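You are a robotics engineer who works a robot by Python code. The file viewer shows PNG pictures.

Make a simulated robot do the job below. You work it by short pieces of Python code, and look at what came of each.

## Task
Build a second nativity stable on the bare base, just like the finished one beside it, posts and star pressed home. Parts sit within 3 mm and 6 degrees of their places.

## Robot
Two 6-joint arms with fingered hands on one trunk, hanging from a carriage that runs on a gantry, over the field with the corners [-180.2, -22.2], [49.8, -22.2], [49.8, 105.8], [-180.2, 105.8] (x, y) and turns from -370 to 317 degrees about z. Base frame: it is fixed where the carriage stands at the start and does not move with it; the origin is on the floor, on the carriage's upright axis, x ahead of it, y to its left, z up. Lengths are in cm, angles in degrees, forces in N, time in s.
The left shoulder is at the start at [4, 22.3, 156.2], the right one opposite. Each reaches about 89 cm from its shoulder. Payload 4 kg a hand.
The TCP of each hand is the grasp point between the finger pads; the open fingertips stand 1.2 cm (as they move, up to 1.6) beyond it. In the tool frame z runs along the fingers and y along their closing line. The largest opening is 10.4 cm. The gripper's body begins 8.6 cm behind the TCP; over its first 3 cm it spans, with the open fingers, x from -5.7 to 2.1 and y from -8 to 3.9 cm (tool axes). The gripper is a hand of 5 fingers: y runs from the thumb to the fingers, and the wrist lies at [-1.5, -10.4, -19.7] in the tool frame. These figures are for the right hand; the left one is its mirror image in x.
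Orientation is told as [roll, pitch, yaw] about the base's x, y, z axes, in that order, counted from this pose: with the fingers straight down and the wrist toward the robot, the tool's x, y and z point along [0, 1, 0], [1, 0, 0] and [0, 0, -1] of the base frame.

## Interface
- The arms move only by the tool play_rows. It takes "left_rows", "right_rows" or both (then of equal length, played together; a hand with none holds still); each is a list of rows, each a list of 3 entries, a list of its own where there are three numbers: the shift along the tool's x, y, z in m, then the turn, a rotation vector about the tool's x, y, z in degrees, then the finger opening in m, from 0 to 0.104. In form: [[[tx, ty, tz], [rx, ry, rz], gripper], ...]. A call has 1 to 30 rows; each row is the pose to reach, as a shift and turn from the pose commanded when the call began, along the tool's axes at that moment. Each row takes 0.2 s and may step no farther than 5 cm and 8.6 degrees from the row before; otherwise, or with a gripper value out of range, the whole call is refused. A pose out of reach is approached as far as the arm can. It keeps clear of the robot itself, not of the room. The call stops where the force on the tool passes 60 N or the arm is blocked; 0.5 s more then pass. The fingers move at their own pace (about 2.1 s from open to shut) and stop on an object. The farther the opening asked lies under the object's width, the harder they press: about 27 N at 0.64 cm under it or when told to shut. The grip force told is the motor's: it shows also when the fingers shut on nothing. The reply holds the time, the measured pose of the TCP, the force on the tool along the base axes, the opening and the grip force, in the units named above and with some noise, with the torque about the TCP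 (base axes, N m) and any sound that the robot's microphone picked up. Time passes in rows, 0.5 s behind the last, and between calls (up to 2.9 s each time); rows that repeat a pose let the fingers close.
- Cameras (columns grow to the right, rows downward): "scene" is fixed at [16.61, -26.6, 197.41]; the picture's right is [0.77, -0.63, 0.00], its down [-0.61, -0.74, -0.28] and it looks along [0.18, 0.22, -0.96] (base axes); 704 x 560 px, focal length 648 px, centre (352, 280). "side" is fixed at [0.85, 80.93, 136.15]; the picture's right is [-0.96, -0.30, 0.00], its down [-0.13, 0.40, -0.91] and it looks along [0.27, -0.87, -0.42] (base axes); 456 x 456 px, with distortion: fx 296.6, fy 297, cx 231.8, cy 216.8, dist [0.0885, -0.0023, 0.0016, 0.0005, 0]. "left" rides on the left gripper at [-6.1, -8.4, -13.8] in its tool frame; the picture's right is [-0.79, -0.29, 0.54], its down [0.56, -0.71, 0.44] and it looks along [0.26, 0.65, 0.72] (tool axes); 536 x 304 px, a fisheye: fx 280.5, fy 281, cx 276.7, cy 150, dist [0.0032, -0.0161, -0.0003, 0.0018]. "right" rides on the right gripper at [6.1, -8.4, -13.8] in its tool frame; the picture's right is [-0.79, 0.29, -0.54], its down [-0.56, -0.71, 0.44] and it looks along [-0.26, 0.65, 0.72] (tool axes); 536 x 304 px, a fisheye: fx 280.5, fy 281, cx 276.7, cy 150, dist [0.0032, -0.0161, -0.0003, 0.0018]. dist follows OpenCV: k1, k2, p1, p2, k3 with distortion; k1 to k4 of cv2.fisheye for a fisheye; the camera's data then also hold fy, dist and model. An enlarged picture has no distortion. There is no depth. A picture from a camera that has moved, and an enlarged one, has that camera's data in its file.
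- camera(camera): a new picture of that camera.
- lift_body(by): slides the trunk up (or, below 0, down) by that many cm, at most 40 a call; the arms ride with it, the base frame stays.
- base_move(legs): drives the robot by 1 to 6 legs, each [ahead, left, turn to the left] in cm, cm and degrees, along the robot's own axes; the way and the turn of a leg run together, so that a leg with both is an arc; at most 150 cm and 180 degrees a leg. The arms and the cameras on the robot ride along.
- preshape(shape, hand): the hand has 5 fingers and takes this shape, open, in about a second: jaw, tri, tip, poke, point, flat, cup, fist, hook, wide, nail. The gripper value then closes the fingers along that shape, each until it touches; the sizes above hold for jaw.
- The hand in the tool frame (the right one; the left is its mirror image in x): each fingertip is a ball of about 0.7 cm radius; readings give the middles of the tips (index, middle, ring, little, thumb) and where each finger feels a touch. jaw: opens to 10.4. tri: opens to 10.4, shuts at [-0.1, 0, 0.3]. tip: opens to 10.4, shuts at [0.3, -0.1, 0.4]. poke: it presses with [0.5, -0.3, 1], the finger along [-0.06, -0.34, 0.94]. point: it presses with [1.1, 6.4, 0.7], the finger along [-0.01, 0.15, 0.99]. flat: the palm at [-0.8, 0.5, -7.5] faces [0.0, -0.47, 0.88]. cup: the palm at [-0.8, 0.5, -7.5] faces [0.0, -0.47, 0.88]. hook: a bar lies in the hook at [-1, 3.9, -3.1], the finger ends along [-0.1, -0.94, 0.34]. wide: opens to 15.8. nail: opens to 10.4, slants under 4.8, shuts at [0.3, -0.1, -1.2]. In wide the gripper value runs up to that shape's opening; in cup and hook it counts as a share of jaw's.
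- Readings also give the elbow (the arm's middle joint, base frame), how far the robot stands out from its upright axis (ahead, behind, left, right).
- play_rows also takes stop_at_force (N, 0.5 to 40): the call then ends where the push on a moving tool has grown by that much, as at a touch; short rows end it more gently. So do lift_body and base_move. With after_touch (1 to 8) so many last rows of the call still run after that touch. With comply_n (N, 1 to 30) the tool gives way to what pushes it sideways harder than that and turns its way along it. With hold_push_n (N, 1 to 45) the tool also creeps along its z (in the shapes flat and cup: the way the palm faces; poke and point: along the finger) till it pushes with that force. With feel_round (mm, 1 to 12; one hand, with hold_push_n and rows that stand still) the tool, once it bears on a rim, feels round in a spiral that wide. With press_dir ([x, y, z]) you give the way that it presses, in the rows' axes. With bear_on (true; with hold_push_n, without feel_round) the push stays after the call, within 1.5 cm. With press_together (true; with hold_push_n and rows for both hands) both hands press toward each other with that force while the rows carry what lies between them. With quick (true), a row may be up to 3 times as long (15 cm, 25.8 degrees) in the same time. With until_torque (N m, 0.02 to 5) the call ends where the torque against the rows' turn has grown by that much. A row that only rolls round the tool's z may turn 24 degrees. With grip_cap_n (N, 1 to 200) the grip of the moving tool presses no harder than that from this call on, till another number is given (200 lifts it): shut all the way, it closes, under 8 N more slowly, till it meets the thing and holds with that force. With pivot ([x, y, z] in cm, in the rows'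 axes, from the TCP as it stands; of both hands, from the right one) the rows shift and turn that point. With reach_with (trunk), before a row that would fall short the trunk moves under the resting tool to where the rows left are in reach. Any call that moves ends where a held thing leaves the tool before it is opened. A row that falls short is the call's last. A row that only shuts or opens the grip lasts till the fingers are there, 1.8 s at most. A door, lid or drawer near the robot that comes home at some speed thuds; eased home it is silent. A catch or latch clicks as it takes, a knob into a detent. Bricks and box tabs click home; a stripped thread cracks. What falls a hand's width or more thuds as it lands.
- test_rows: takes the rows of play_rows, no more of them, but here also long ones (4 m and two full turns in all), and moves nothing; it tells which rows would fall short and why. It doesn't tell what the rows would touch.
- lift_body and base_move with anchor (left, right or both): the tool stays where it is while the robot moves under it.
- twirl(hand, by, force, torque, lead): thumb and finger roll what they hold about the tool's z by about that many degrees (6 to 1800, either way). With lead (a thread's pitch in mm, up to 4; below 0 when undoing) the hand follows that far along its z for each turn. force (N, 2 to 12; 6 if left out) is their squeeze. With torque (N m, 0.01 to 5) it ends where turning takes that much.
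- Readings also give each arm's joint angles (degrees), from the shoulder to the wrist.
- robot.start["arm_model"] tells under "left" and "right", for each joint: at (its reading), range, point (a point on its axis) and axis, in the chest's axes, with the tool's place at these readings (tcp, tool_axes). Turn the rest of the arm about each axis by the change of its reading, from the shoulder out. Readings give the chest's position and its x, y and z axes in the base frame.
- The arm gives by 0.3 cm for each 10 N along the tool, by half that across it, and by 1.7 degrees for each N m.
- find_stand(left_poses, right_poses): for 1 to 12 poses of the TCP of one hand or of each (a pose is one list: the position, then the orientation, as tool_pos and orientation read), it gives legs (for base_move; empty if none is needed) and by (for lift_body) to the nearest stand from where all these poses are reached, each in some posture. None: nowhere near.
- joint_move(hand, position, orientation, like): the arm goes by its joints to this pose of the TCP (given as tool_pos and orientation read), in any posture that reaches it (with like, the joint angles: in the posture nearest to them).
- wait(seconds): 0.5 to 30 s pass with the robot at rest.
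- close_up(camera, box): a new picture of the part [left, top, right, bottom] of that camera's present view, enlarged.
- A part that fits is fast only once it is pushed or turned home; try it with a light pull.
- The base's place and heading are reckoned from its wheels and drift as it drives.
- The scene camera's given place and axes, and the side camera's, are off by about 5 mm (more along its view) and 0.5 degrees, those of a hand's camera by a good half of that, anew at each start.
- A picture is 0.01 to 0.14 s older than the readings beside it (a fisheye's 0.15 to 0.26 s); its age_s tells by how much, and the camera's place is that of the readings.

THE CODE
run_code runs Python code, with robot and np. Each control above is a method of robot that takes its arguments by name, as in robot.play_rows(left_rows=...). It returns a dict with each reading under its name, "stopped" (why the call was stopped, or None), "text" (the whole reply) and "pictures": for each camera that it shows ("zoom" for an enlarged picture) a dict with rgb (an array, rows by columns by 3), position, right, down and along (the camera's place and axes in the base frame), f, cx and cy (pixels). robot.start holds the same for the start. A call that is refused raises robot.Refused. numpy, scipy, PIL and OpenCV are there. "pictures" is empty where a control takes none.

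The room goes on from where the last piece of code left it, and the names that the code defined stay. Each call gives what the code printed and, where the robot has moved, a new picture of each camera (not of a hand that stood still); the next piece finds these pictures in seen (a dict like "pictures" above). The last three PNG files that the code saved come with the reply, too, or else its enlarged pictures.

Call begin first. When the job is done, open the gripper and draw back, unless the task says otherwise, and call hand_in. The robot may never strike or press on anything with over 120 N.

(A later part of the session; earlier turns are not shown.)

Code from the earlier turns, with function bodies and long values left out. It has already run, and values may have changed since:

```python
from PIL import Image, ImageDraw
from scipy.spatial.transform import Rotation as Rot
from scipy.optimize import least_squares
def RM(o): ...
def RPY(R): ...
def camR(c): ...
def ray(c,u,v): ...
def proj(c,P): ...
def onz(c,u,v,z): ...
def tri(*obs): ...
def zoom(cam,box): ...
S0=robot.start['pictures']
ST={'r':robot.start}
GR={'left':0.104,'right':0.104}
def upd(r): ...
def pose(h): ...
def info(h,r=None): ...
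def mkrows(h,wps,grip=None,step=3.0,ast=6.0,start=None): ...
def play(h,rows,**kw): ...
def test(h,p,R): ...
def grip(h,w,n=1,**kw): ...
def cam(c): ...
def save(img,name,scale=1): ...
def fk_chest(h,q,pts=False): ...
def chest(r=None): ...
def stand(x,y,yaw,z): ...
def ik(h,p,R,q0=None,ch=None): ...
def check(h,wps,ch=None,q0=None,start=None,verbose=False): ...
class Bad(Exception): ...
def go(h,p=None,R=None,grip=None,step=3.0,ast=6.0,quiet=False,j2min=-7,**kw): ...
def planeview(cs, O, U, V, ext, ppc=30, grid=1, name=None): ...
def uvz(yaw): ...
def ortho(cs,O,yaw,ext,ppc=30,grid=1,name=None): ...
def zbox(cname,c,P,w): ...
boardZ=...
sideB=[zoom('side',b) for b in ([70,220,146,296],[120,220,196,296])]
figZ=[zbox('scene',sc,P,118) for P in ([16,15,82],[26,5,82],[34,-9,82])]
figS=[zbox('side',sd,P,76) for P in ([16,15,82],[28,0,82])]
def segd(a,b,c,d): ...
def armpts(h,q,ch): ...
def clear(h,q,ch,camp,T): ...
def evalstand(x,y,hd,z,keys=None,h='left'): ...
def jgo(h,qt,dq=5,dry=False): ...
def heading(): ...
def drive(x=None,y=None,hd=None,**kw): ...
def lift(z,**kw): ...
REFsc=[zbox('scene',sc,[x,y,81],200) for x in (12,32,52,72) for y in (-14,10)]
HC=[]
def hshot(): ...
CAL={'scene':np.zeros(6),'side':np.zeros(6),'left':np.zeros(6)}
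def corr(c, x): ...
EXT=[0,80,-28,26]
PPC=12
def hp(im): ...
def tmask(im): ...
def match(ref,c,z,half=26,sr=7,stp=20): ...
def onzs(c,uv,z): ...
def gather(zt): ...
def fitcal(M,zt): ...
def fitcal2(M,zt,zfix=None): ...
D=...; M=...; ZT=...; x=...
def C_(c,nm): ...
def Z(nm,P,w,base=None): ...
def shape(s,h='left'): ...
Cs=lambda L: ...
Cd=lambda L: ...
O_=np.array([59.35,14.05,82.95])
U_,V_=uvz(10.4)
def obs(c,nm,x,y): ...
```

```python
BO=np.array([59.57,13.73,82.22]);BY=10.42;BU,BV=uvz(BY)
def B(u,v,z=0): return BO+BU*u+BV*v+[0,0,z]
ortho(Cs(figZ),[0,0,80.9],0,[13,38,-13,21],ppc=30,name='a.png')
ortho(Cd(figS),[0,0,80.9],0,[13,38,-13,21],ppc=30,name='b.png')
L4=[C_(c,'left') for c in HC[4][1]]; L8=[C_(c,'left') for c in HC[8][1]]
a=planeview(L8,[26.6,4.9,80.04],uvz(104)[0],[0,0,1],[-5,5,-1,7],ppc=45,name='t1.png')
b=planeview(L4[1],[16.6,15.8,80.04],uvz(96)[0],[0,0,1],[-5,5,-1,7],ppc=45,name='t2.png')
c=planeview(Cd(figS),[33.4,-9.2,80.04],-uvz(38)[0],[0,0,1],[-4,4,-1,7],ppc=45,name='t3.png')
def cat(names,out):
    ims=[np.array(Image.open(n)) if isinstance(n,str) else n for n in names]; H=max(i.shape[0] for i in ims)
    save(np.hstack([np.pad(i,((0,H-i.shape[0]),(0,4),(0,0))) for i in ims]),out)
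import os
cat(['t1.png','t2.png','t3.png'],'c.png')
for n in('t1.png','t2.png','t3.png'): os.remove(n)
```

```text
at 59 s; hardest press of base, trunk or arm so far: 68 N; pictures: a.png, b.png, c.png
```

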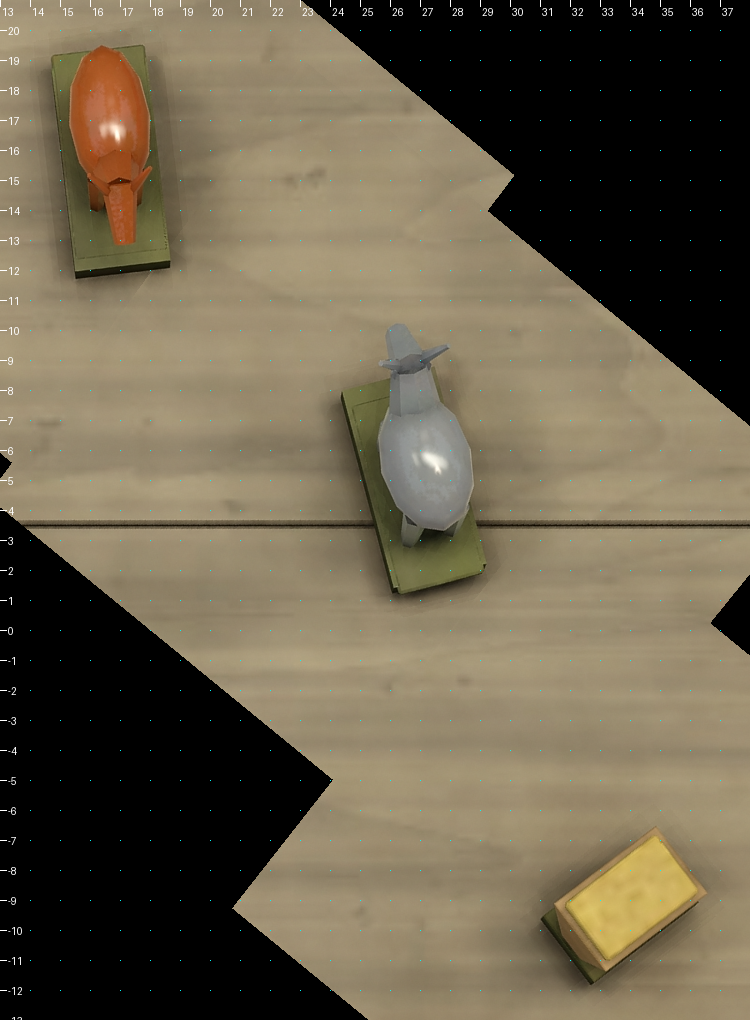

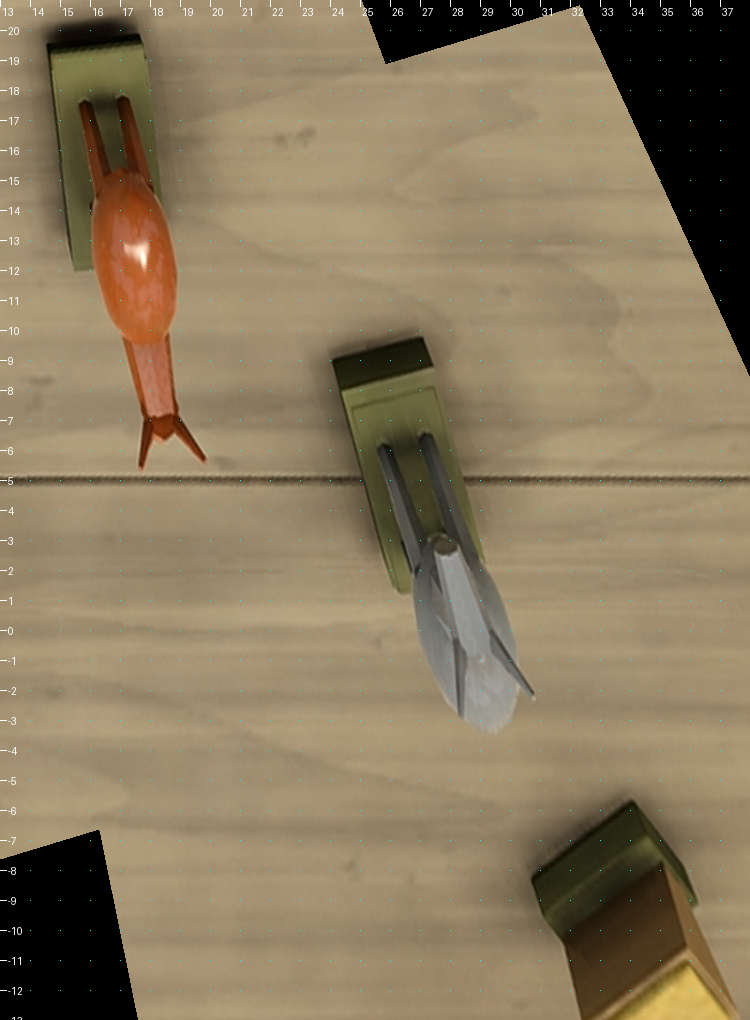

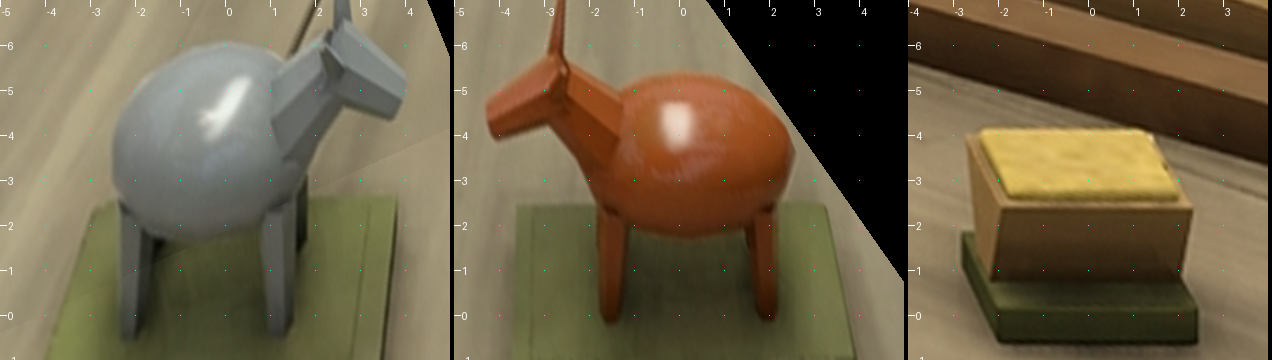

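```python
REFO=ortho(Cs(REFsc),[0,0,ZT],0,EXT,ppc=PPC)
def locate(boxes=([268,0,536,152],[268,152,536,304]),verbose=True):
    A=[];Bq=[];W=[];cs=[]
    for b in boxes:
        c=C_(zoom('left',b),'left'); o=match(REFO,c,ZT,sr=10); cs.append(c)
        for a in o: A.append(a[0]);Bq.append(a[1]);W.append(a[2])
    if len(A)<6: print('locate: few',len(A)); return None
    A=np.array(A);Bq=np.array(Bq);W=np.array(W); p=pose('left')[0]; cp=cs[0]['position']
    def res(x):
        d=(Bq-p)[:,:2]; a=np.radians(x[2]); q=p[:2]+x[:2]+d@np.array([[np.cos(a),np.sin(a)],[-np.sin(a),np.cos(a)]])
        q=q+(Bq-cp)[:,:2]*x[3]/(cp[2]-ZT)
        return np.r_[((q-A[:,:2])*W/0.03).ravel(),x[3]/0.1]
    s=least_squares(res,np.zeros(4),loss='soft_l1')
    if verbose: print('locate n',len(A),'true-reported dx,dy,dyaw,dz',s.x.round(3),'rms',np.median(np.abs(s.fun))*0.03)
    return s.x
shape('tri'); grip('left',5)
locate()
go('left',[56,12,100],[0,0,-90])
drive(0,43)
upd(robot.wait(seconds=0.5))
locate()
print(ST['r']['text'])
```

```text
left t 61.4 pos [50.22, 12.04, 95.83] ori [0.1, -0.1, -90.2] F [0.2, -0.7, -0.8] T [-0.02, 0.0, 0.0] w 4.9 g 0.1 stop: None
locate n 244 true-reported dx,dy,dyaw,dz [-0.07 -0.01 -0.03  0.05] rms 0.006500789895904191
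left t 62.5 pos [55.87, 12.21, 99.99] ori [0.0, -0.1, -90.2] F [-0.6, 0.5, 0.1] T [0.0, -0.03, 0.03] w 4.9 g 0.1 stop: None
drive [0.04, 42.94, -88.6] [0.34, 43.07, 149.87] -88.57 [34.26, -8.49, 99.83] [0.1, -0.1, -90.1] None
locate n 146 true-reported dx,dy,dyaw,dz [ 0.01  0.1  -0.02 -0.05] rms 0.005165990031230194
time: 65.3
left_tool_pos: [34.23, -8.52, 99.84]
left_orientation: [0.1, -0.1, -90.1]
left_wrist_force: [-0.1, 0.2, 1.0]
left_mean force: [0.13, 0.47, 0.07]
left_torque: [-0.01, 0.0, 0.04]
left_width: 4.9
left_grip_force: 0.0
left_shape: tri
left_fingertips: [[-0.83, 3.25, 0.4], [1.06, 3.23, 0.37], [2.66, -0.71, -5.51], [4.19, -1.01, -6.18], [-0.04, -3.26, 0.28]]
left_joint angles: [6.7, 9.7, 0.0, 94.7, 10.2, -64.2, -0.6]
left_elbow: [28.36, 32.63, 116.62]
right_tool_pos: [-52.7, -10.87, 132.46]
right_orientation: [-32.3, -12.9, -77.9]
right_wrist_force: [-1.0, -0.6, 0.6]
right_mean force: [-0.02, -0.08, -0.16]
right_torque: [0.01, 0.07, -0.02]
right_width: 10.36
right_grip_force: 0.2
right_shape: jaw
right_fingertips: [[1.12, 5.73, 0.24], [-0.89, 5.88, 0.38], [-3.06, 5.91, 0.03], [-5.46, 5.54, -1.8], [0.06, -5.97, 0.2]]
right_joint angles: [-7.4, 80.9, 0.0, 118.3, 27.1, -53.2, 28.7]
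right_elbow: [-55.75, 35.31, 143.97]
trunk travel left (down, up): [-67.2, 12.8]
robot x, y, heading: [0.0, 42.91, -88.6]
stands out: [59.5, 9.4, 38.8, 63.5]
chest position: [0.31, 43.04, 149.87]
chest axes: [[0.0249, -0.9997, 0.0], [0.9997, 0.0249, 0.0], [0.0, 0.0, 1.0]]
hardest press of base, trunk or arm so far: 68 N
stops so far: 2
at 65 s; hardest press of base, trunk or arm so far: 68 N; pictures: scene, right, left, side, 182_zoom.png, 187_zoom.png, 188_zoom.png
```

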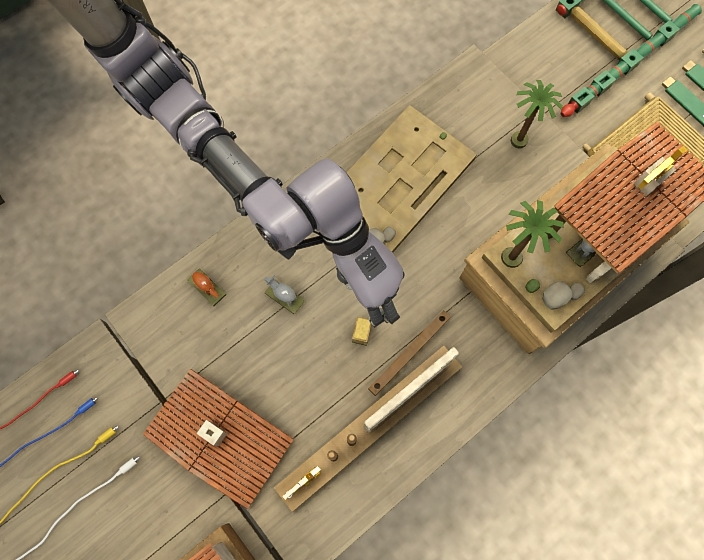

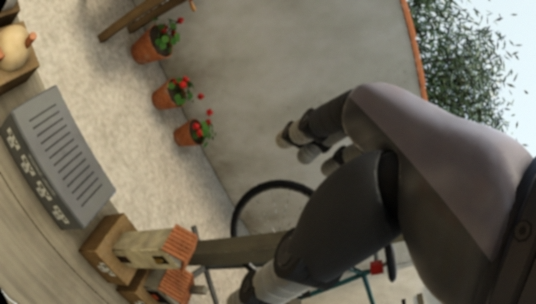

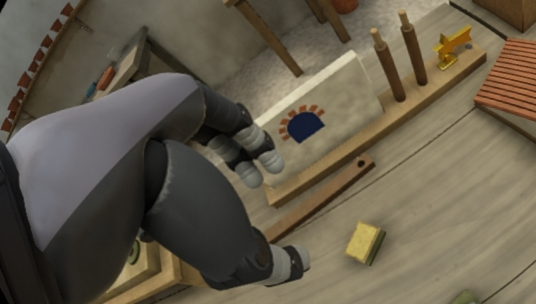

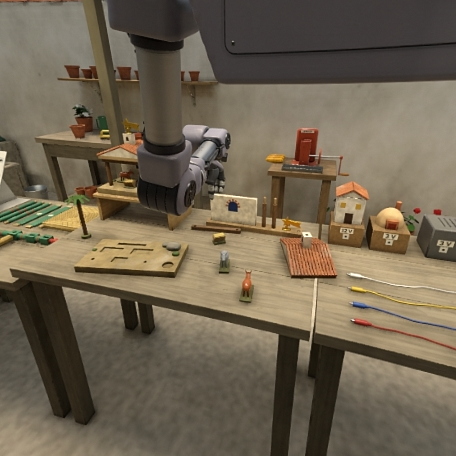

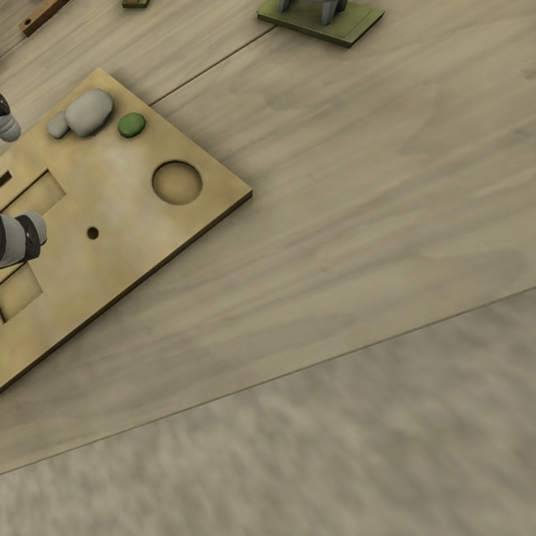

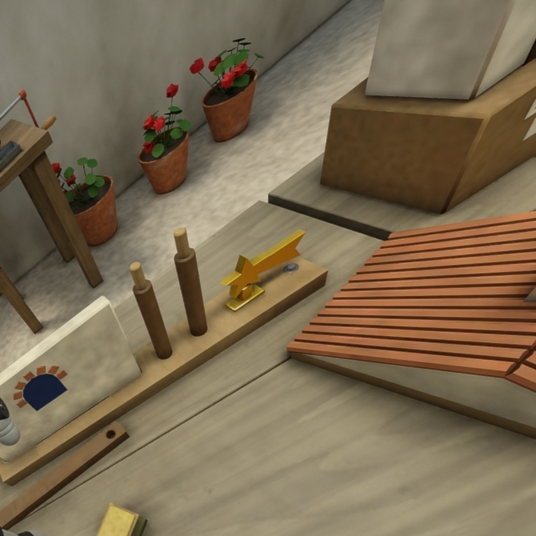

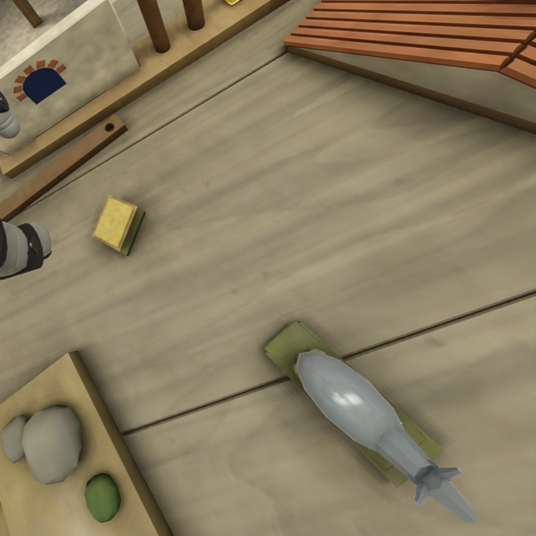

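```python
def fine(p,R,h='left',tol=0.05,atol=0.25,n=4,**kw):
    R=RM(R) if np.shape(R)==(3,) else R; p=np.array(p,float)
    for i in range(n):
        p0,Ra=pose(h); e=np.linalg.norm(p-p0); a=np.degrees(Rot.from_matrix(Ra.T@R).magnitude())
        if e<tol and a<atol: break
        assert e<1.5 and a<5
        r=play(h,mkrows(h,[(p,R)])*2,**kw)
        if r['stopped']: break
    info(h)
def rel(d,h='left',step=0.5,rep=0,quiet=False,**kw):
    p0,Ra=pose(h); rows=mkrows(h,[(p0+np.array(d,float),Ra)],step=step); rows+=[rows[-1]]*rep
    r=play(h,rows,**kw)
    if not quiet: info(h)
    return r
def extra(r=None):
    r=r or ST['r']
    skip=('time','left_tool','left_ori','left_wrist','left_torque','left_width','left_grip','left_shape','left_joint','left_elbow','right_','trunk','robot x','stands','chest','left joints','stops so','hardest')
    print('   |',' | '.join(l for l in r['text'].split('\n') if not l.startswith(skip)))
go('left',[35,3,90],[0,0,-90])
go('left',[35,3,82.5],[0,0,-90],step=1.5)
rel([0,0,-2],step=0.1,stop_at_force=3); extra()
r=upd(robot.wait(seconds=0.5)); info('left'); extra()
rel([0,0,9],step=2)
go('left',[33.72,-9.28,88],[0,0,-52.6]); fine([33.72,-9.28,88],[0,0,-52.6])
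zm=Z('left',[33.72,-9.28,82.5],90)
```

```text
left t 67.5 pos [35.05, 3.09, 90.25] ori [0.1, -0.1, -90.1] F [-0.1, 1.3, -0.4] T [-0.02, -0.02, 0.01] w 4.9 g 0.1 stop: None
left t 69.2 pos [34.83, 2.99, 82.26] ori [0.1, -0.1, -90.1] F [0.0, 0.6, -0.3] T [-0.04, 0.01, -0.02] w 4.9 g 0.0 stop: None
left t 72.8 pos [34.95, 3.01, 81.27] ori [0.1, -0.1, -90.1] F [-0.5, 0.0, 0.6] T [-0.02, 0.03, 0.01] w 4.95 g 0.1 stop: stopped in row 15 (left hand): the force on the tool changed by as much as was asked; the commanded pose now lies on the row's line, as far along as the tool got
   | left_fingertips: [[-0.83, 3.25, 0.4], [1.06, 3.23, 0.37], [2.66, -0.71, -5.51], [4.19, -1.01, -6.18], [-0.04, -3.26, 0.28]] | left_touch: [-, [0.96, 3.13, 1.19], -, -, -] | stopped in row 15 (left hand): the force on the tool changed by as much as was asked; the commanded pose now lies on the row's line, as far along as the tool got
left t 73.3 pos [34.95, 3.02, 81.27] ori [0.1, -0.1, -90.1] F [0.0, -0.3, 1.6] T [0.01, -0.01, 0.03] w 4.92 g 0.0 stop: None
   | left_mean force: [-0.23, -0.34, 0.67] | left_fingertips: [[-0.83, 3.25, 0.4], [1.06, 3.23, 0.37], [2.66, -0.71, -5.51], [4.19, -1.01, -6.18], [-0.04, -3.26, 0.28]] | left_touch: [-, [0.98, 3.13, 1.2], -, -, -]
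left t 75.3 pos [34.97, 2.87, 90.28] ori [-0.2, 0.1, -89.8] F [-0.4, 0.5, -0.7] T [0.01, 0.01, -0.02] w 4.92 g 0.0 stop: None
left t 77.2 pos [33.49, -9.38, 88.02] ori [-0.1, -0.1, -52.9] F [0.6, -0.4, -0.1] T [0.02, 0.03, 0.02] w 4.92 g 0.0 stop: None
left t 79.7 pos [33.76, -9.25, 87.81] ori [-0.2, -0.1, -52.8] F [0.2, 0.0, 0.8] T [-0.01, 0.02, -0.02] w 4.92 g 0.1 stop: None
at 80 s; hardest press of base, trunk or arm so far: 68 N; pictures: scene, left, side, 204_zoom.png
```

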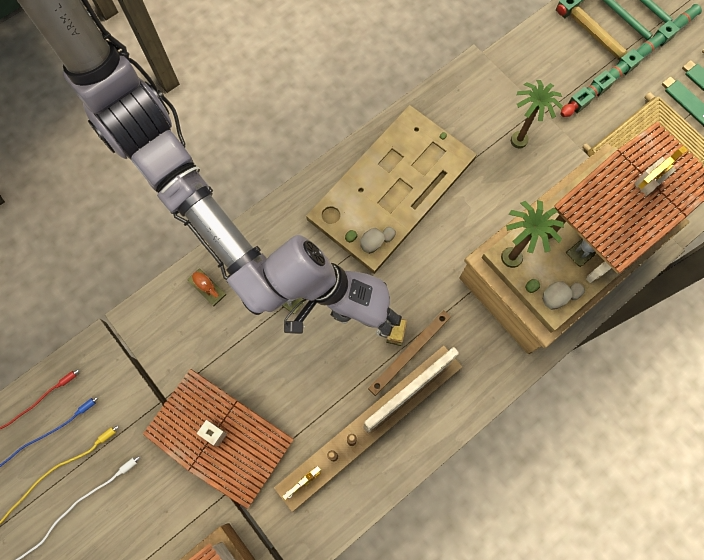

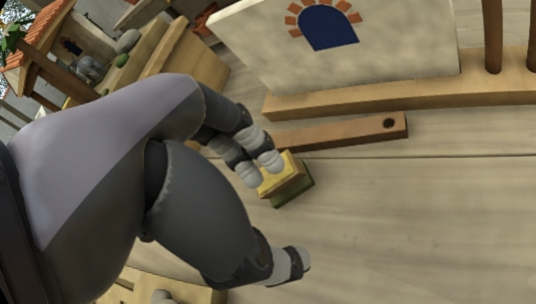

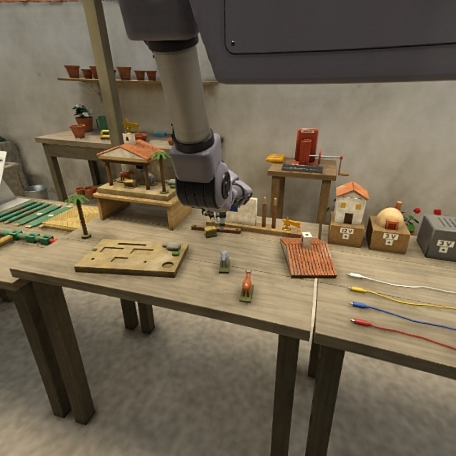

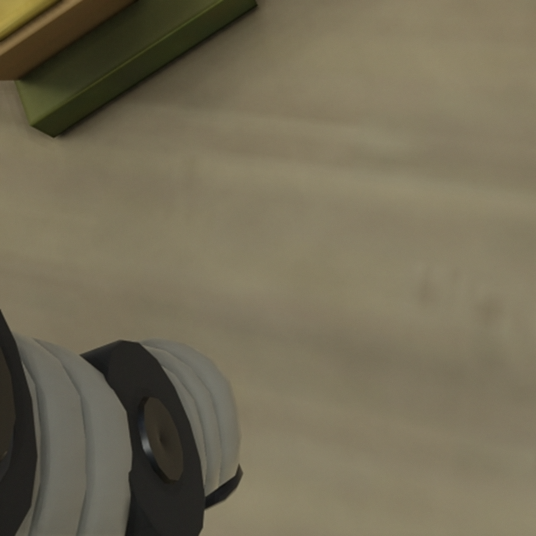

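```python
print(ST['r']['text'])
q0,e=ik('left',[35,3,90.3],[0,0,-90])
Q,e=check('left',[([33.72,-9.28,88],[0,0,-52.6])],q0=q0,start=(np.array([35,3,90.3]),RM([0,0,-90])),verbose=True)
a=Z('scene',[38,-12,83],118); b=Z('side',[38,-12,83],76); c=Z('left',[38.5,-13,82],120)
cat([a['rgb'],b['rgb'],c['rgb']],'a.png')
```

```text
time: 79.7
left_tool_pos: [33.76, -9.25, 87.81]
left_orientation: [-0.2, -0.1, -52.8]
left_wrist_force: [0.2, 0.0, 0.8]
left_torque: [-0.01, 0.02, -0.02]
left_width: 4.92
left_grip_force: 0.1
left_shape: tri
left_fingertips: [[-0.83, 3.25, 0.4], [1.06, 3.23, 0.37], [2.66, -0.71, -5.51], [4.19, -1.01, -6.18], [-0.04, -3.26, 0.28]]
left_joint angles: [12.3, -0.5, 0.0, 60.1, -30.5, -44.9, 52.4]
left_elbow: [22.68, 29.22, 116.69]
right_tool_pos: [-52.71, -10.89, 132.47]
right_orientation: [-32.3, -13.0, -77.9]
right_wrist_force: [-0.9, 0.4, -0.5]
right_torque: [-0.03, -0.01, 0.05]
right_width: 10.36
right_grip_force: 0.1
right_shape: jaw
right_fingertips: [[1.12, 5.73, 0.24], [-0.89, 5.88, 0.38], [-3.06, 5.91, 0.03], [-5.46, 5.54, -1.8], [0.06, -5.97, 0.2]]
right_joint angles: [-7.4, 80.9, 0.0, 118.3, 27.1, -53.2, 28.7]
right_elbow: [-55.75, 35.31, 143.97]
left joints allow a turn about the tool's z of: [100.0, -60.0]
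trunk travel left (down, up): [-67.2, 12.8]
robot x, y, heading: [0.0, 42.9, -88.6]
stands out: [59.5, 9.4, 38.5, 63.5]
chest position: [0.31, 43.03, 149.87]
chest axes: [[0.0249, -0.9997, 0.0001], [0.9997, 0.0249, 0.0], [0.0, 0.0001, 1.0]]
hardest press of base, trunk or arm so far: 68 N
stops so far: 2
[[-12.  12.   0.  96.  12. -47.  -0.]
 [ -7.   7.   0.  89.   1. -46.  11.]
 [ -1.   4.   0.  81. -10. -45.  23.]
 [  5.   1.   0.  72. -21. -45.  37.]
 [ 12.  -1.   0.  60. -31. -45.  52.]] [0. 0. 0. 0. 0.]
at 80 s; hardest press of base, trunk or arm so far: 68 N; pictures: a.png
```

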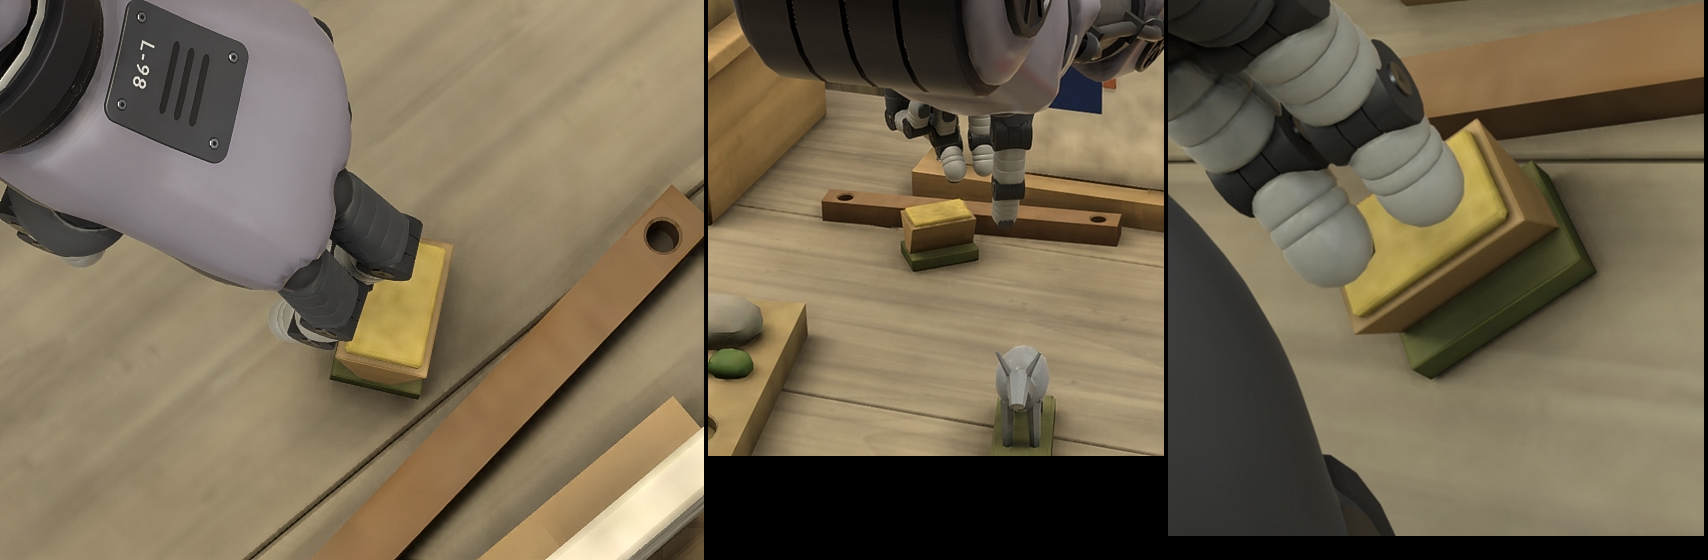

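```python
P1=tri((a,429,378),(c,310,120),(b,254,199));P2=tri((a,336,361),(c,389,227),(b,267,220));P3=tri((a,452,243),(b,194,206));P4=tri((c,186,333),(b,203,226))
for P in(P1,P2,P3,P4): print(P)
cm=(P1[0]+P2[0]+P3[0]+P4[0])/4; d=P3[0]-P1[0]+P4[0]-P2[0]; ym=np.degrees(np.arctan2(d[1],d[0])); print(cm,ym)
go('left',[cm[0],cm[1],87.5],[0,0,ym-90],step=1.5); fine([cm[0],cm[1],87.5],[0,0,ym-90],n=1)
a=Z('scene',cm,118); b=Z('side',cm,76); c=Z('left',cm,120)
def mark(c,P,col=(255,0,255),r=3):
    I=Image.fromarray(np.ascontiguousarray(c['rgb']).astype(np.uint8)); d=ImageDraw.Draw(I)
    for u,v in proj(c,P): d.line([u-r,v,u+r,v],fill=col); d.line([u,v-r,u,v+r],fill=col)
    return np.array(I)
PP=[P[0] for P in(P1,P2,P3,P4)]
cat([mark(k,PP) for k in(a,b,c)],'a.png')
```

```text
(array([ 37.74, -15.75,  83.04]), array([0.06, 0.14, 0.09]))
(array([ 35.88, -13.59,  82.72]), array([0.16, 0.45, 0.31]))
(array([ 40.91, -13.11,  83.47]), array([0.04, 0.04]))
(array([ 39.29, -10.96,  83.23]), array([0.16, 0.16]))
[ 38.45 -13.35  83.11] 38.698764434557525
left t 81.1 pos [38.31, -13.41, 87.84] ori [-0.2, 0.0, -51.6] F [-0.4, 0.2, -0.6] T [-0.04, 0.01, -0.03] w 4.92 g 0.1 stop: None
left t 81.6 pos [38.55, -13.45, 87.47] ori [0.3, 0.0, -51.1] F [0.2, 0.1, -0.4] T [0.04, 0.03, -0.02] w 4.92 g 0.1 stop: None
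at 82 s; hardest press of base, trunk or arm so far: 68 N; pictures: scene, left, side, a.png
```

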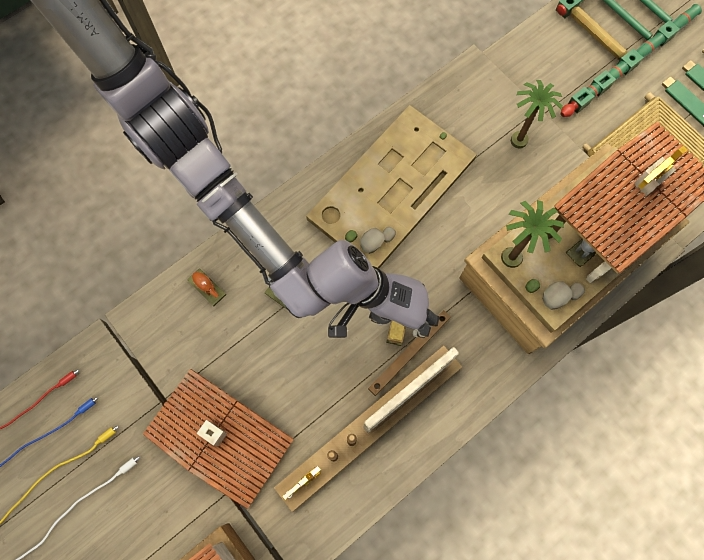

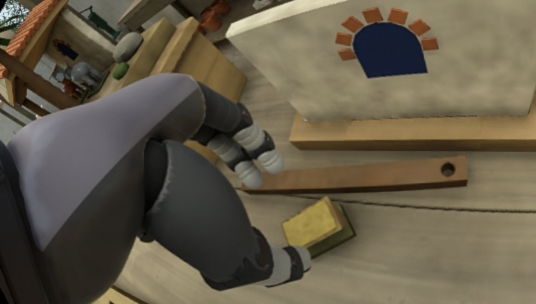

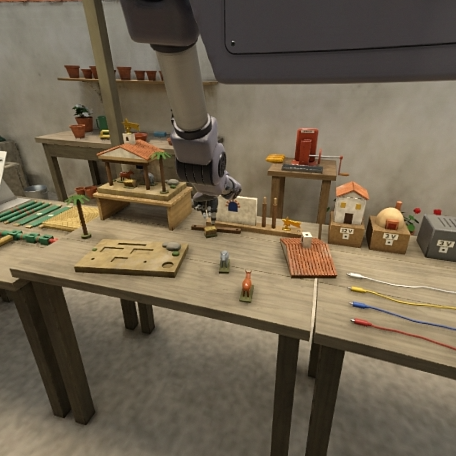

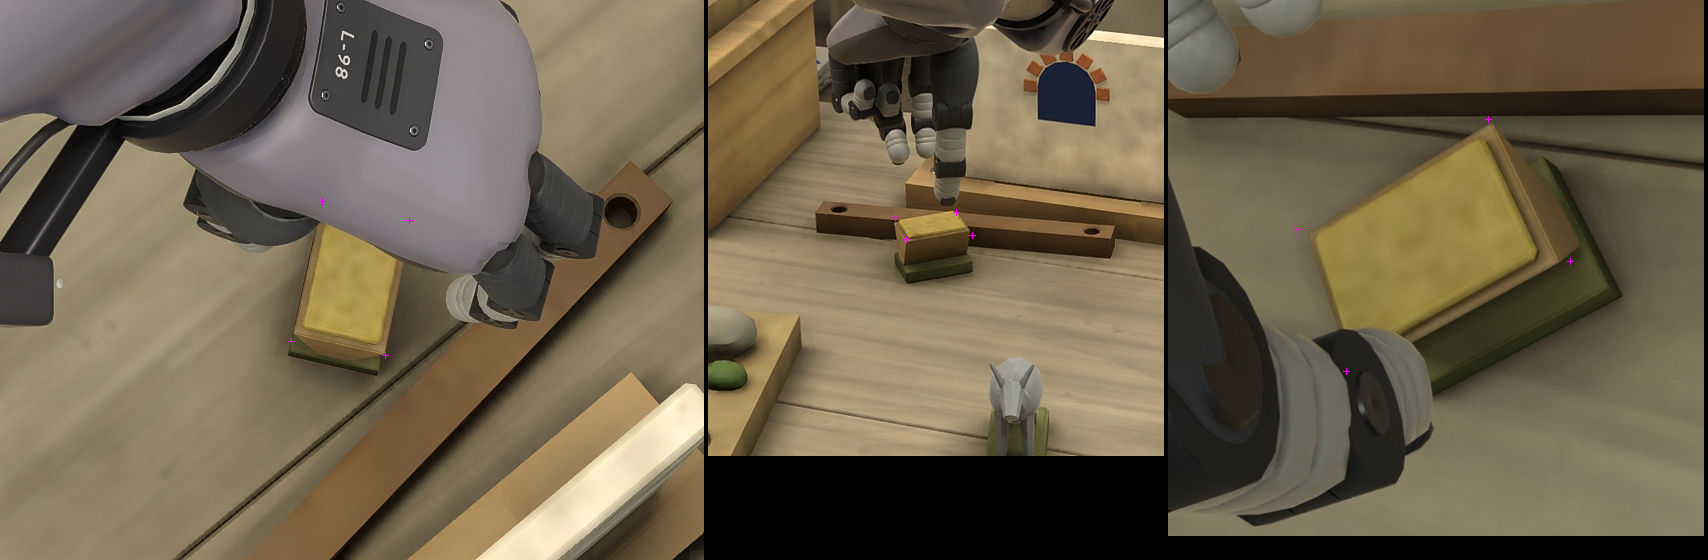

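```python
def gridim(cs,O,U,V,ext,ppc,grid=1,P=None):
    planeview(cs,O,U,V,ext,ppc,grid,name='/tmp/_t.png'); I=Image.open('/tmp/_t.png').convert('RGB')
    if P is not None:
        d=ImageDraw.Draw(I)
        for poly in P:
            pts=[((u-ext[0])*ppc,(ext[3]-v)*ppc) for u,v in poly]; d.line(pts,fill=(255,0,255))
    return np.array(I)
def rect(w,h,u=0,v=0): return [(u-w/2,v-h/2),(u+w/2,v-h/2),(u+w/2,v+h/2),(u-w/2,v+h/2),(u-w/2,v-h/2)]
def circ(d,u=0,v=0): return [(u+d/2*np.cos(t),v+d/2*np.sin(t)) for t in np.linspace(0,2*np.pi,33)]
def tops(cs,O,yaw,ext,ppc=50,P=None,name='a.png'):
    U,V=uvz(yaw); cat([gridim(c,O,U,V,ext,ppc,P=P) for c in cs],name)
tops([a,b,c],[38.45,-13.35,83.1],38.7,[-4,4,-4,4],P=[rect(4.25,2.75)])
```

```text
at 82 s; hardest press of base, trunk or arm so far: 68 N; pictures: _t.png, a.png
```

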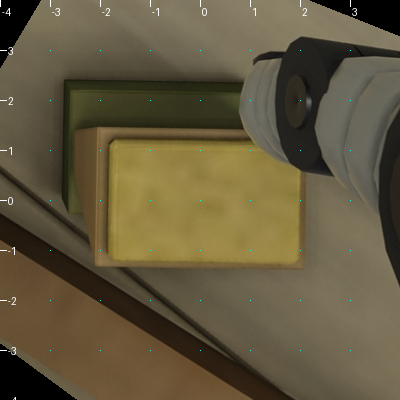

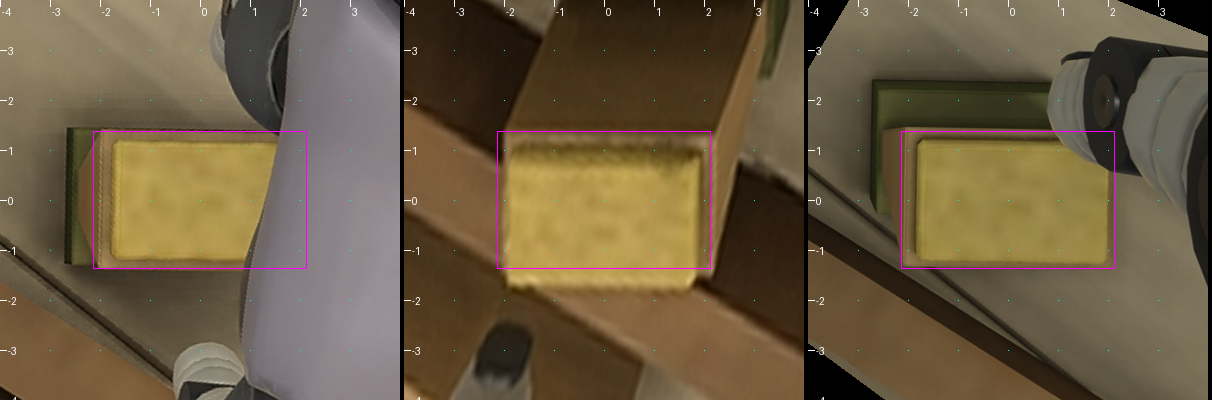

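```python
def gridim(cs,O,U,V,ext,ppc,grid=1,P=None):
    planeview(cs,O,U,V,ext,ppc,grid,name='/tmp/_t.bmp'); I=Image.open('/tmp/_t.bmp').convert('RGB')
    if P is not None:
        d=ImageDraw.Draw(I)
        for poly in P:
            pts=[((u-ext[0])*ppc,(ext[3]-v)*ppc) for u,v in poly]; d.line(pts,fill=(255,0,255))
    return np.array(I)
def look(P,wh=120,name='a.png',marks=None,ws=118):
    global a,b,c
    a=Z('scene',P,ws); b=Z('side',P,76); c=Z('left',P,wh)
    if name: cat([mark(k,marks) if marks is not None else k['rgb'] for k in(a,b,c)],name)
    return a,b,c
cm=np.array([38.49,-13.28,82.9]); om=[0,0,-52.0]
grip('left',4.2); extra()
go('left',cm+[0,0,1.5],om,step=1,stop_at_force=4)
go('left',cm,om,step=0.4,stop_at_force=4); fine(cm,om,n=1); extra()
grip('left',0,n=2,grip_cap_n=10); extra()
look(cm-[0,0,1],name='a.png')
rel([0,0,2.5],step=0.5,rep=1); extra()
look(cm+[0,0,1.5],name='b.png')
```

```text
left t 82.5 pos [38.56, -13.46, 87.48] ori [0.3, 0.0, -51.1] F [0.0, 0.6, -0.9] T [-0.06, 0.0, 0.01] w 4.29 g 0.0 stop: None
   | left_mean force: [0.39, 0.07, -0.07] | left_fingertips: [[-0.81, 2.79, 0.4], [0.99, 2.84, 0.37], [2.66, -0.71, -5.51], [4.19, -1.01, -6.18], [0.03, -2.88, 0.29]]
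left t 84.1 pos [38.58, -13.16, 84.26] ori [-0.1, 0.0, -51.6] F [-0.6, 0.5, -0.7] T [-0.03, 0.0, 0.03] w 4.27 g 0.0 stop: None
left t 85.5 pos [38.44, -13.22, 82.84] ori [-0.2, 0.1, -52.1] F [0.1, -0.8, -0.7] T [0.05, -0.03, 0.0] w 4.27 g 0.0 stop: None
left t 86.2 pos [38.67, -13.33, 82.89] ori [0.3, 0.1, -52.1] F [0.6, -0.2, 0.7] T [-0.04, -0.03, 0.01] w 4.27 g 0.1 stop: None
   | left_fingertips: [[-0.81, 2.79, 0.4], [0.99, 2.84, 0.37], [2.66, -0.71, -5.51], [4.19, -1.01, -6.18], [0.03, -2.88, 0.29]]
left t 88.3 pos [38.7, -13.37, 82.91] ori [0.3, 0.1, -52.1] F [0.4, 0.2, -0.2] T [0.0, 0.02, -0.02] w 1.95 g 10.1 stop: None
   | left_mean force: [0.07, 0.03, 0.05] | left_fingertips: [[-0.73, 1.42, 0.35], [1.04, 1.38, 0.4], [2.73, -0.63, -6.29], [4.16, -0.97, -6.78], [0.01, -1.91, 0.16]] | left_touch: [[-0.75, 0.98, 0.27], [0.99, 0.96, 0.1], -, -, [0.05, -1.36, 0.08]]
left t 89.9 pos [38.47, -13.52, 85.67] ori [0.3, 0.1, -52.1] F [0.0, -0.4, -1.1] T [0.03, -0.02, 0.01] w 1.87 g 10.0 stop: None
   | left_fingertips: [[-0.73, 1.42, 0.35], [1.04, 1.38, 0.4], [2.74, -0.47, -6.5], [4.24, -0.79, -6.96], [-0.02, -1.91, 0.33]] | left_touch: [[-0.72, 0.99, 0.15], [1.03, 1.01, 0.07], -, -, [0.04, -1.4, 0.13]]
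at 90 s; hardest press of base, trunk or arm so far: 68 N; pictures: scene, left, side, a.png, b.png
```

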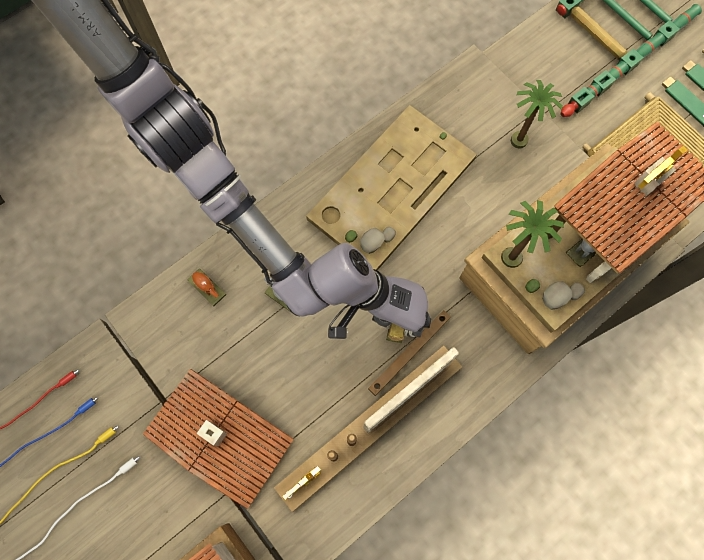

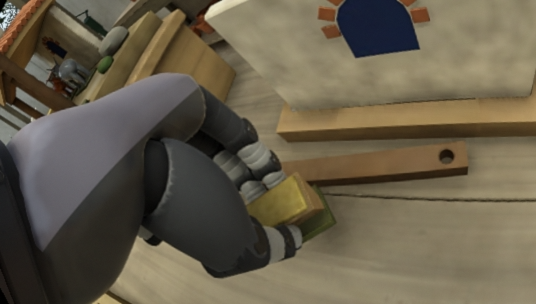

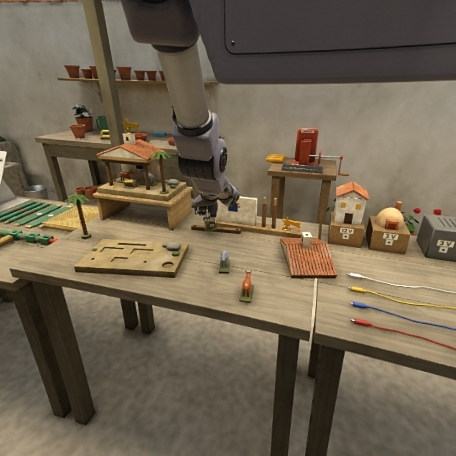

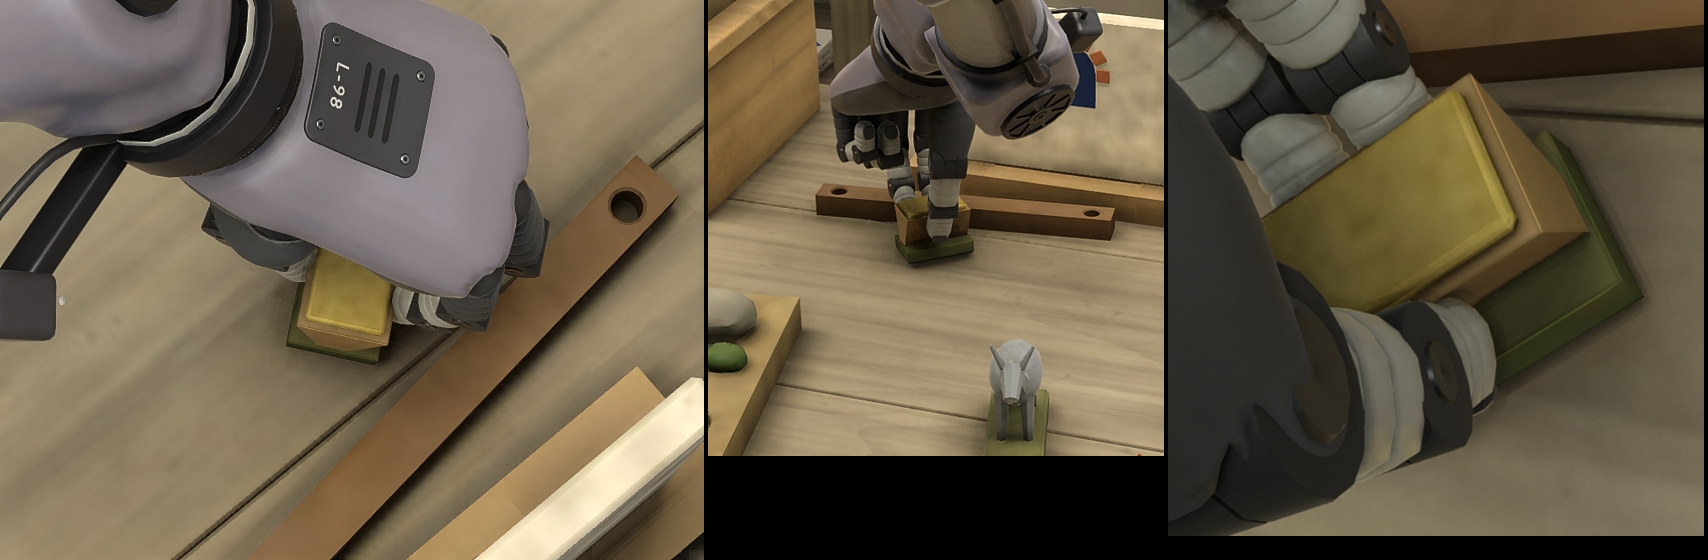

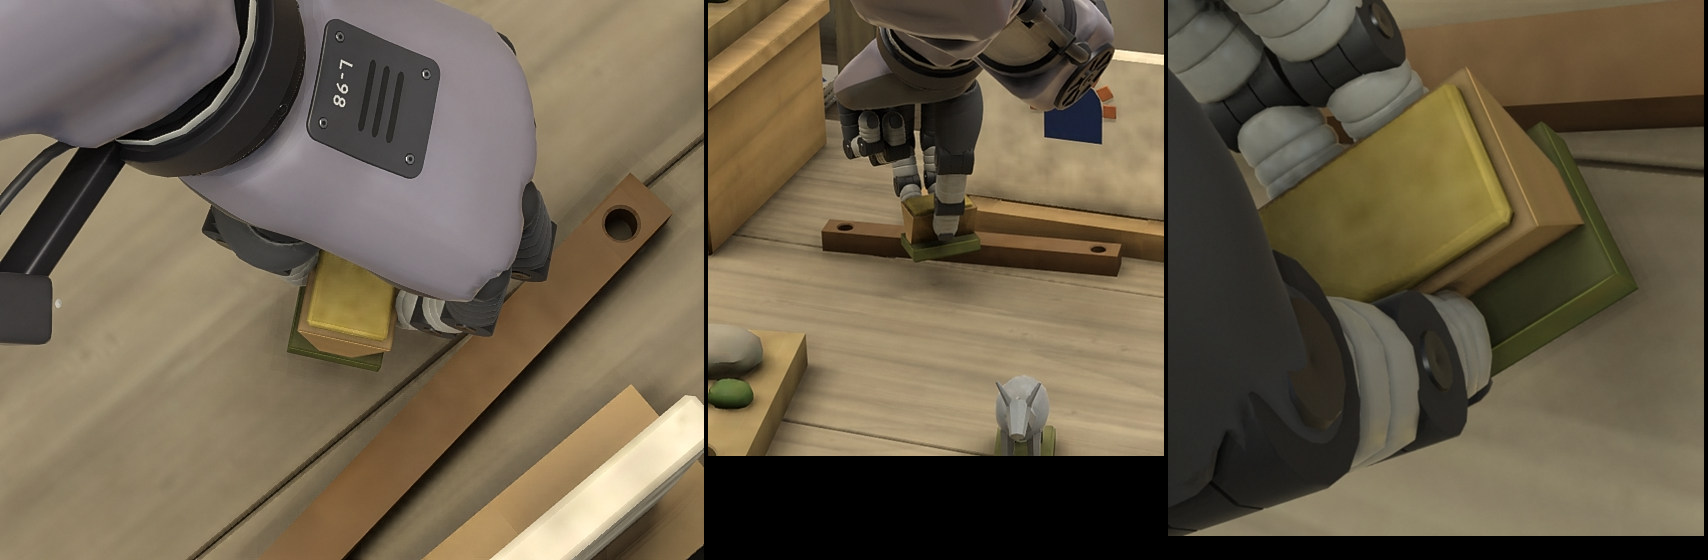

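```python
def fitpose(obsl,p0,R0_,prior=None):
    # obsl: list of (cam, model point, u, v)
    def res(x):
        R=Rot.from_rotvec(np.radians(x[3:])).as_matrix()@R0_; out=[]
        for c_,m,u,v in obsl:
            P=p0+x[:3]+R@np.array(m,float); o,d=ray(c_,u,v); w=P-o; out.append(np.cross(w,d))
        return np.r_[np.concatenate(out),x[:3]*0.003,x[3:]*0.0005]
    s=least_squares(res,np.zeros(6)); x=s.x
    print('fit res',np.linalg.norm(s.fun[:-6].reshape(-1,3),axis=1).round(2))
    R=Rot.from_rotvec(np.radians(x[3:])).as_matrix()@R0_
    print('obj',(p0+x[:3]).round(2),Rot.from_matrix(R).as_euler('xyz',degrees=True).round(1))
    return p0+x[:3],R
def Rz(y): return Rot.from_euler('z',y,degrees=True).as_matrix()
def boxe(x0,x1,y0,y1,z0,z1):
    r=lambda z:[(x0,y0,z),(x1,y0,z),(x1,y1,z),(x0,y1,z),(x0,y0,z)]
    return [r(z0),r(z1)]+[[(x,y,z0),(x,y,z1)] for x in(x0,x1) for y in(y0,y1)]
def wire(c_,polys,p,R,col=(255,0,255),img=None):
    I=Image.fromarray(np.ascontiguousarray(c_['rgb'] if img is None else img).astype(np.uint8)); d=ImageDraw.Draw(I)
    for pl in polys: d.line([tuple(q) for q in proj(c_,np.array(pl,float)@R.T+p)],fill=col)
    return np.array(I)
print('rimA',tri((a,391,349),(c,1466-1168,69)))
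print('rimB',tri((a,299,330),(c,1535-1168,225)))
print('plB',tri((a,288,351),(c,1637-1168,288)))
print('plA',tri((a,381,371),(c,1541-1168,123)))
p,R=pose('left')
cat([gridim(k,p-R[:,0]*2.2,-R[:,1],-R[:,2],[-3,3,-4,2],70) for k in (c,a)]+[gridim(c,p-R[:,2]*0.5,R[:,0],-R[:,1],[-3,3,-3,3],70)],'a.png')
```

```text
rimA (array([ 37.74, -15.69,  85.66]), array([0.01, 0.01]))
rimB (array([ 36.01, -13.55,  85.8 ]), array([0.03, 0.03]))
plB (array([ 35.84, -13.48,  82.79]), array([0.01, 0.01]))
plA (array([ 37.55, -15.73,  83.45]), array([0.09, 0.09]))
at 90 s; hardest press of base, trunk or arm so far: 68 N; pictures: a.png
```

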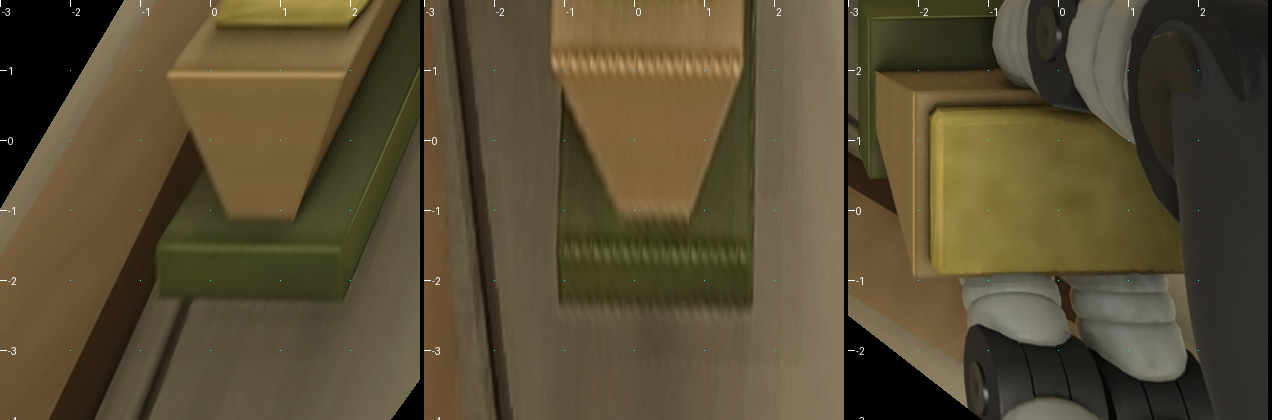

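```python
MANG=boxe(-2.15,2.15,-1.38,1.38,0,0.85)+[[(x,y,3.06) for x,y in rect(4.22,2.75)]]
po,Ro=fitpose([(a,(-2.11,-1.375,3.06),391,349),(c,(-2.11,-1.375,3.06),298,69),(a,(-2.11,1.375,3.06),299,330),(c,(-2.11,1.375,3.06),367,225),
 (a,(-2.15,1.38,0),288,351),(c,(-2.15,1.38,0),469,288),(b,(2.15,1.38,0),202,260),(b,(-2.15,1.38,0),272,248),(b,(2.15,-1.38,0),194,244)],p-[0,0,3],Rz(38))
def sethold(po,Ro):
    global HOLD
    p,R=pose('left'); HOLD=(R.T@(po-p),R.T@Ro); print('hold',HOLD[0].round(2))
def held():
    p,R=pose('left'); return p+R@HOLD[0],R@HOLD[1]
def toolfor(po,Ro):
    R=Ro@HOLD[1].T; return np.array(po,float)-R@HOLD[0],R
sethold(po,Ro)
cat([wire(k,MANG,po,Ro) for k in(a,b,c)],'a.png')
```

```text
fit res [0.08 0.15 0.08 0.09 0.07 0.07 0.2  0.15 0.04]
obj [ 38.36 -13.25  83.  ] [ 2.5  0.1 37.1]
hold [ 0.06 -0.28  2.67]
at 90 s; hardest press of base, trunk or arm so far: 68 N; pictures: a.png
```

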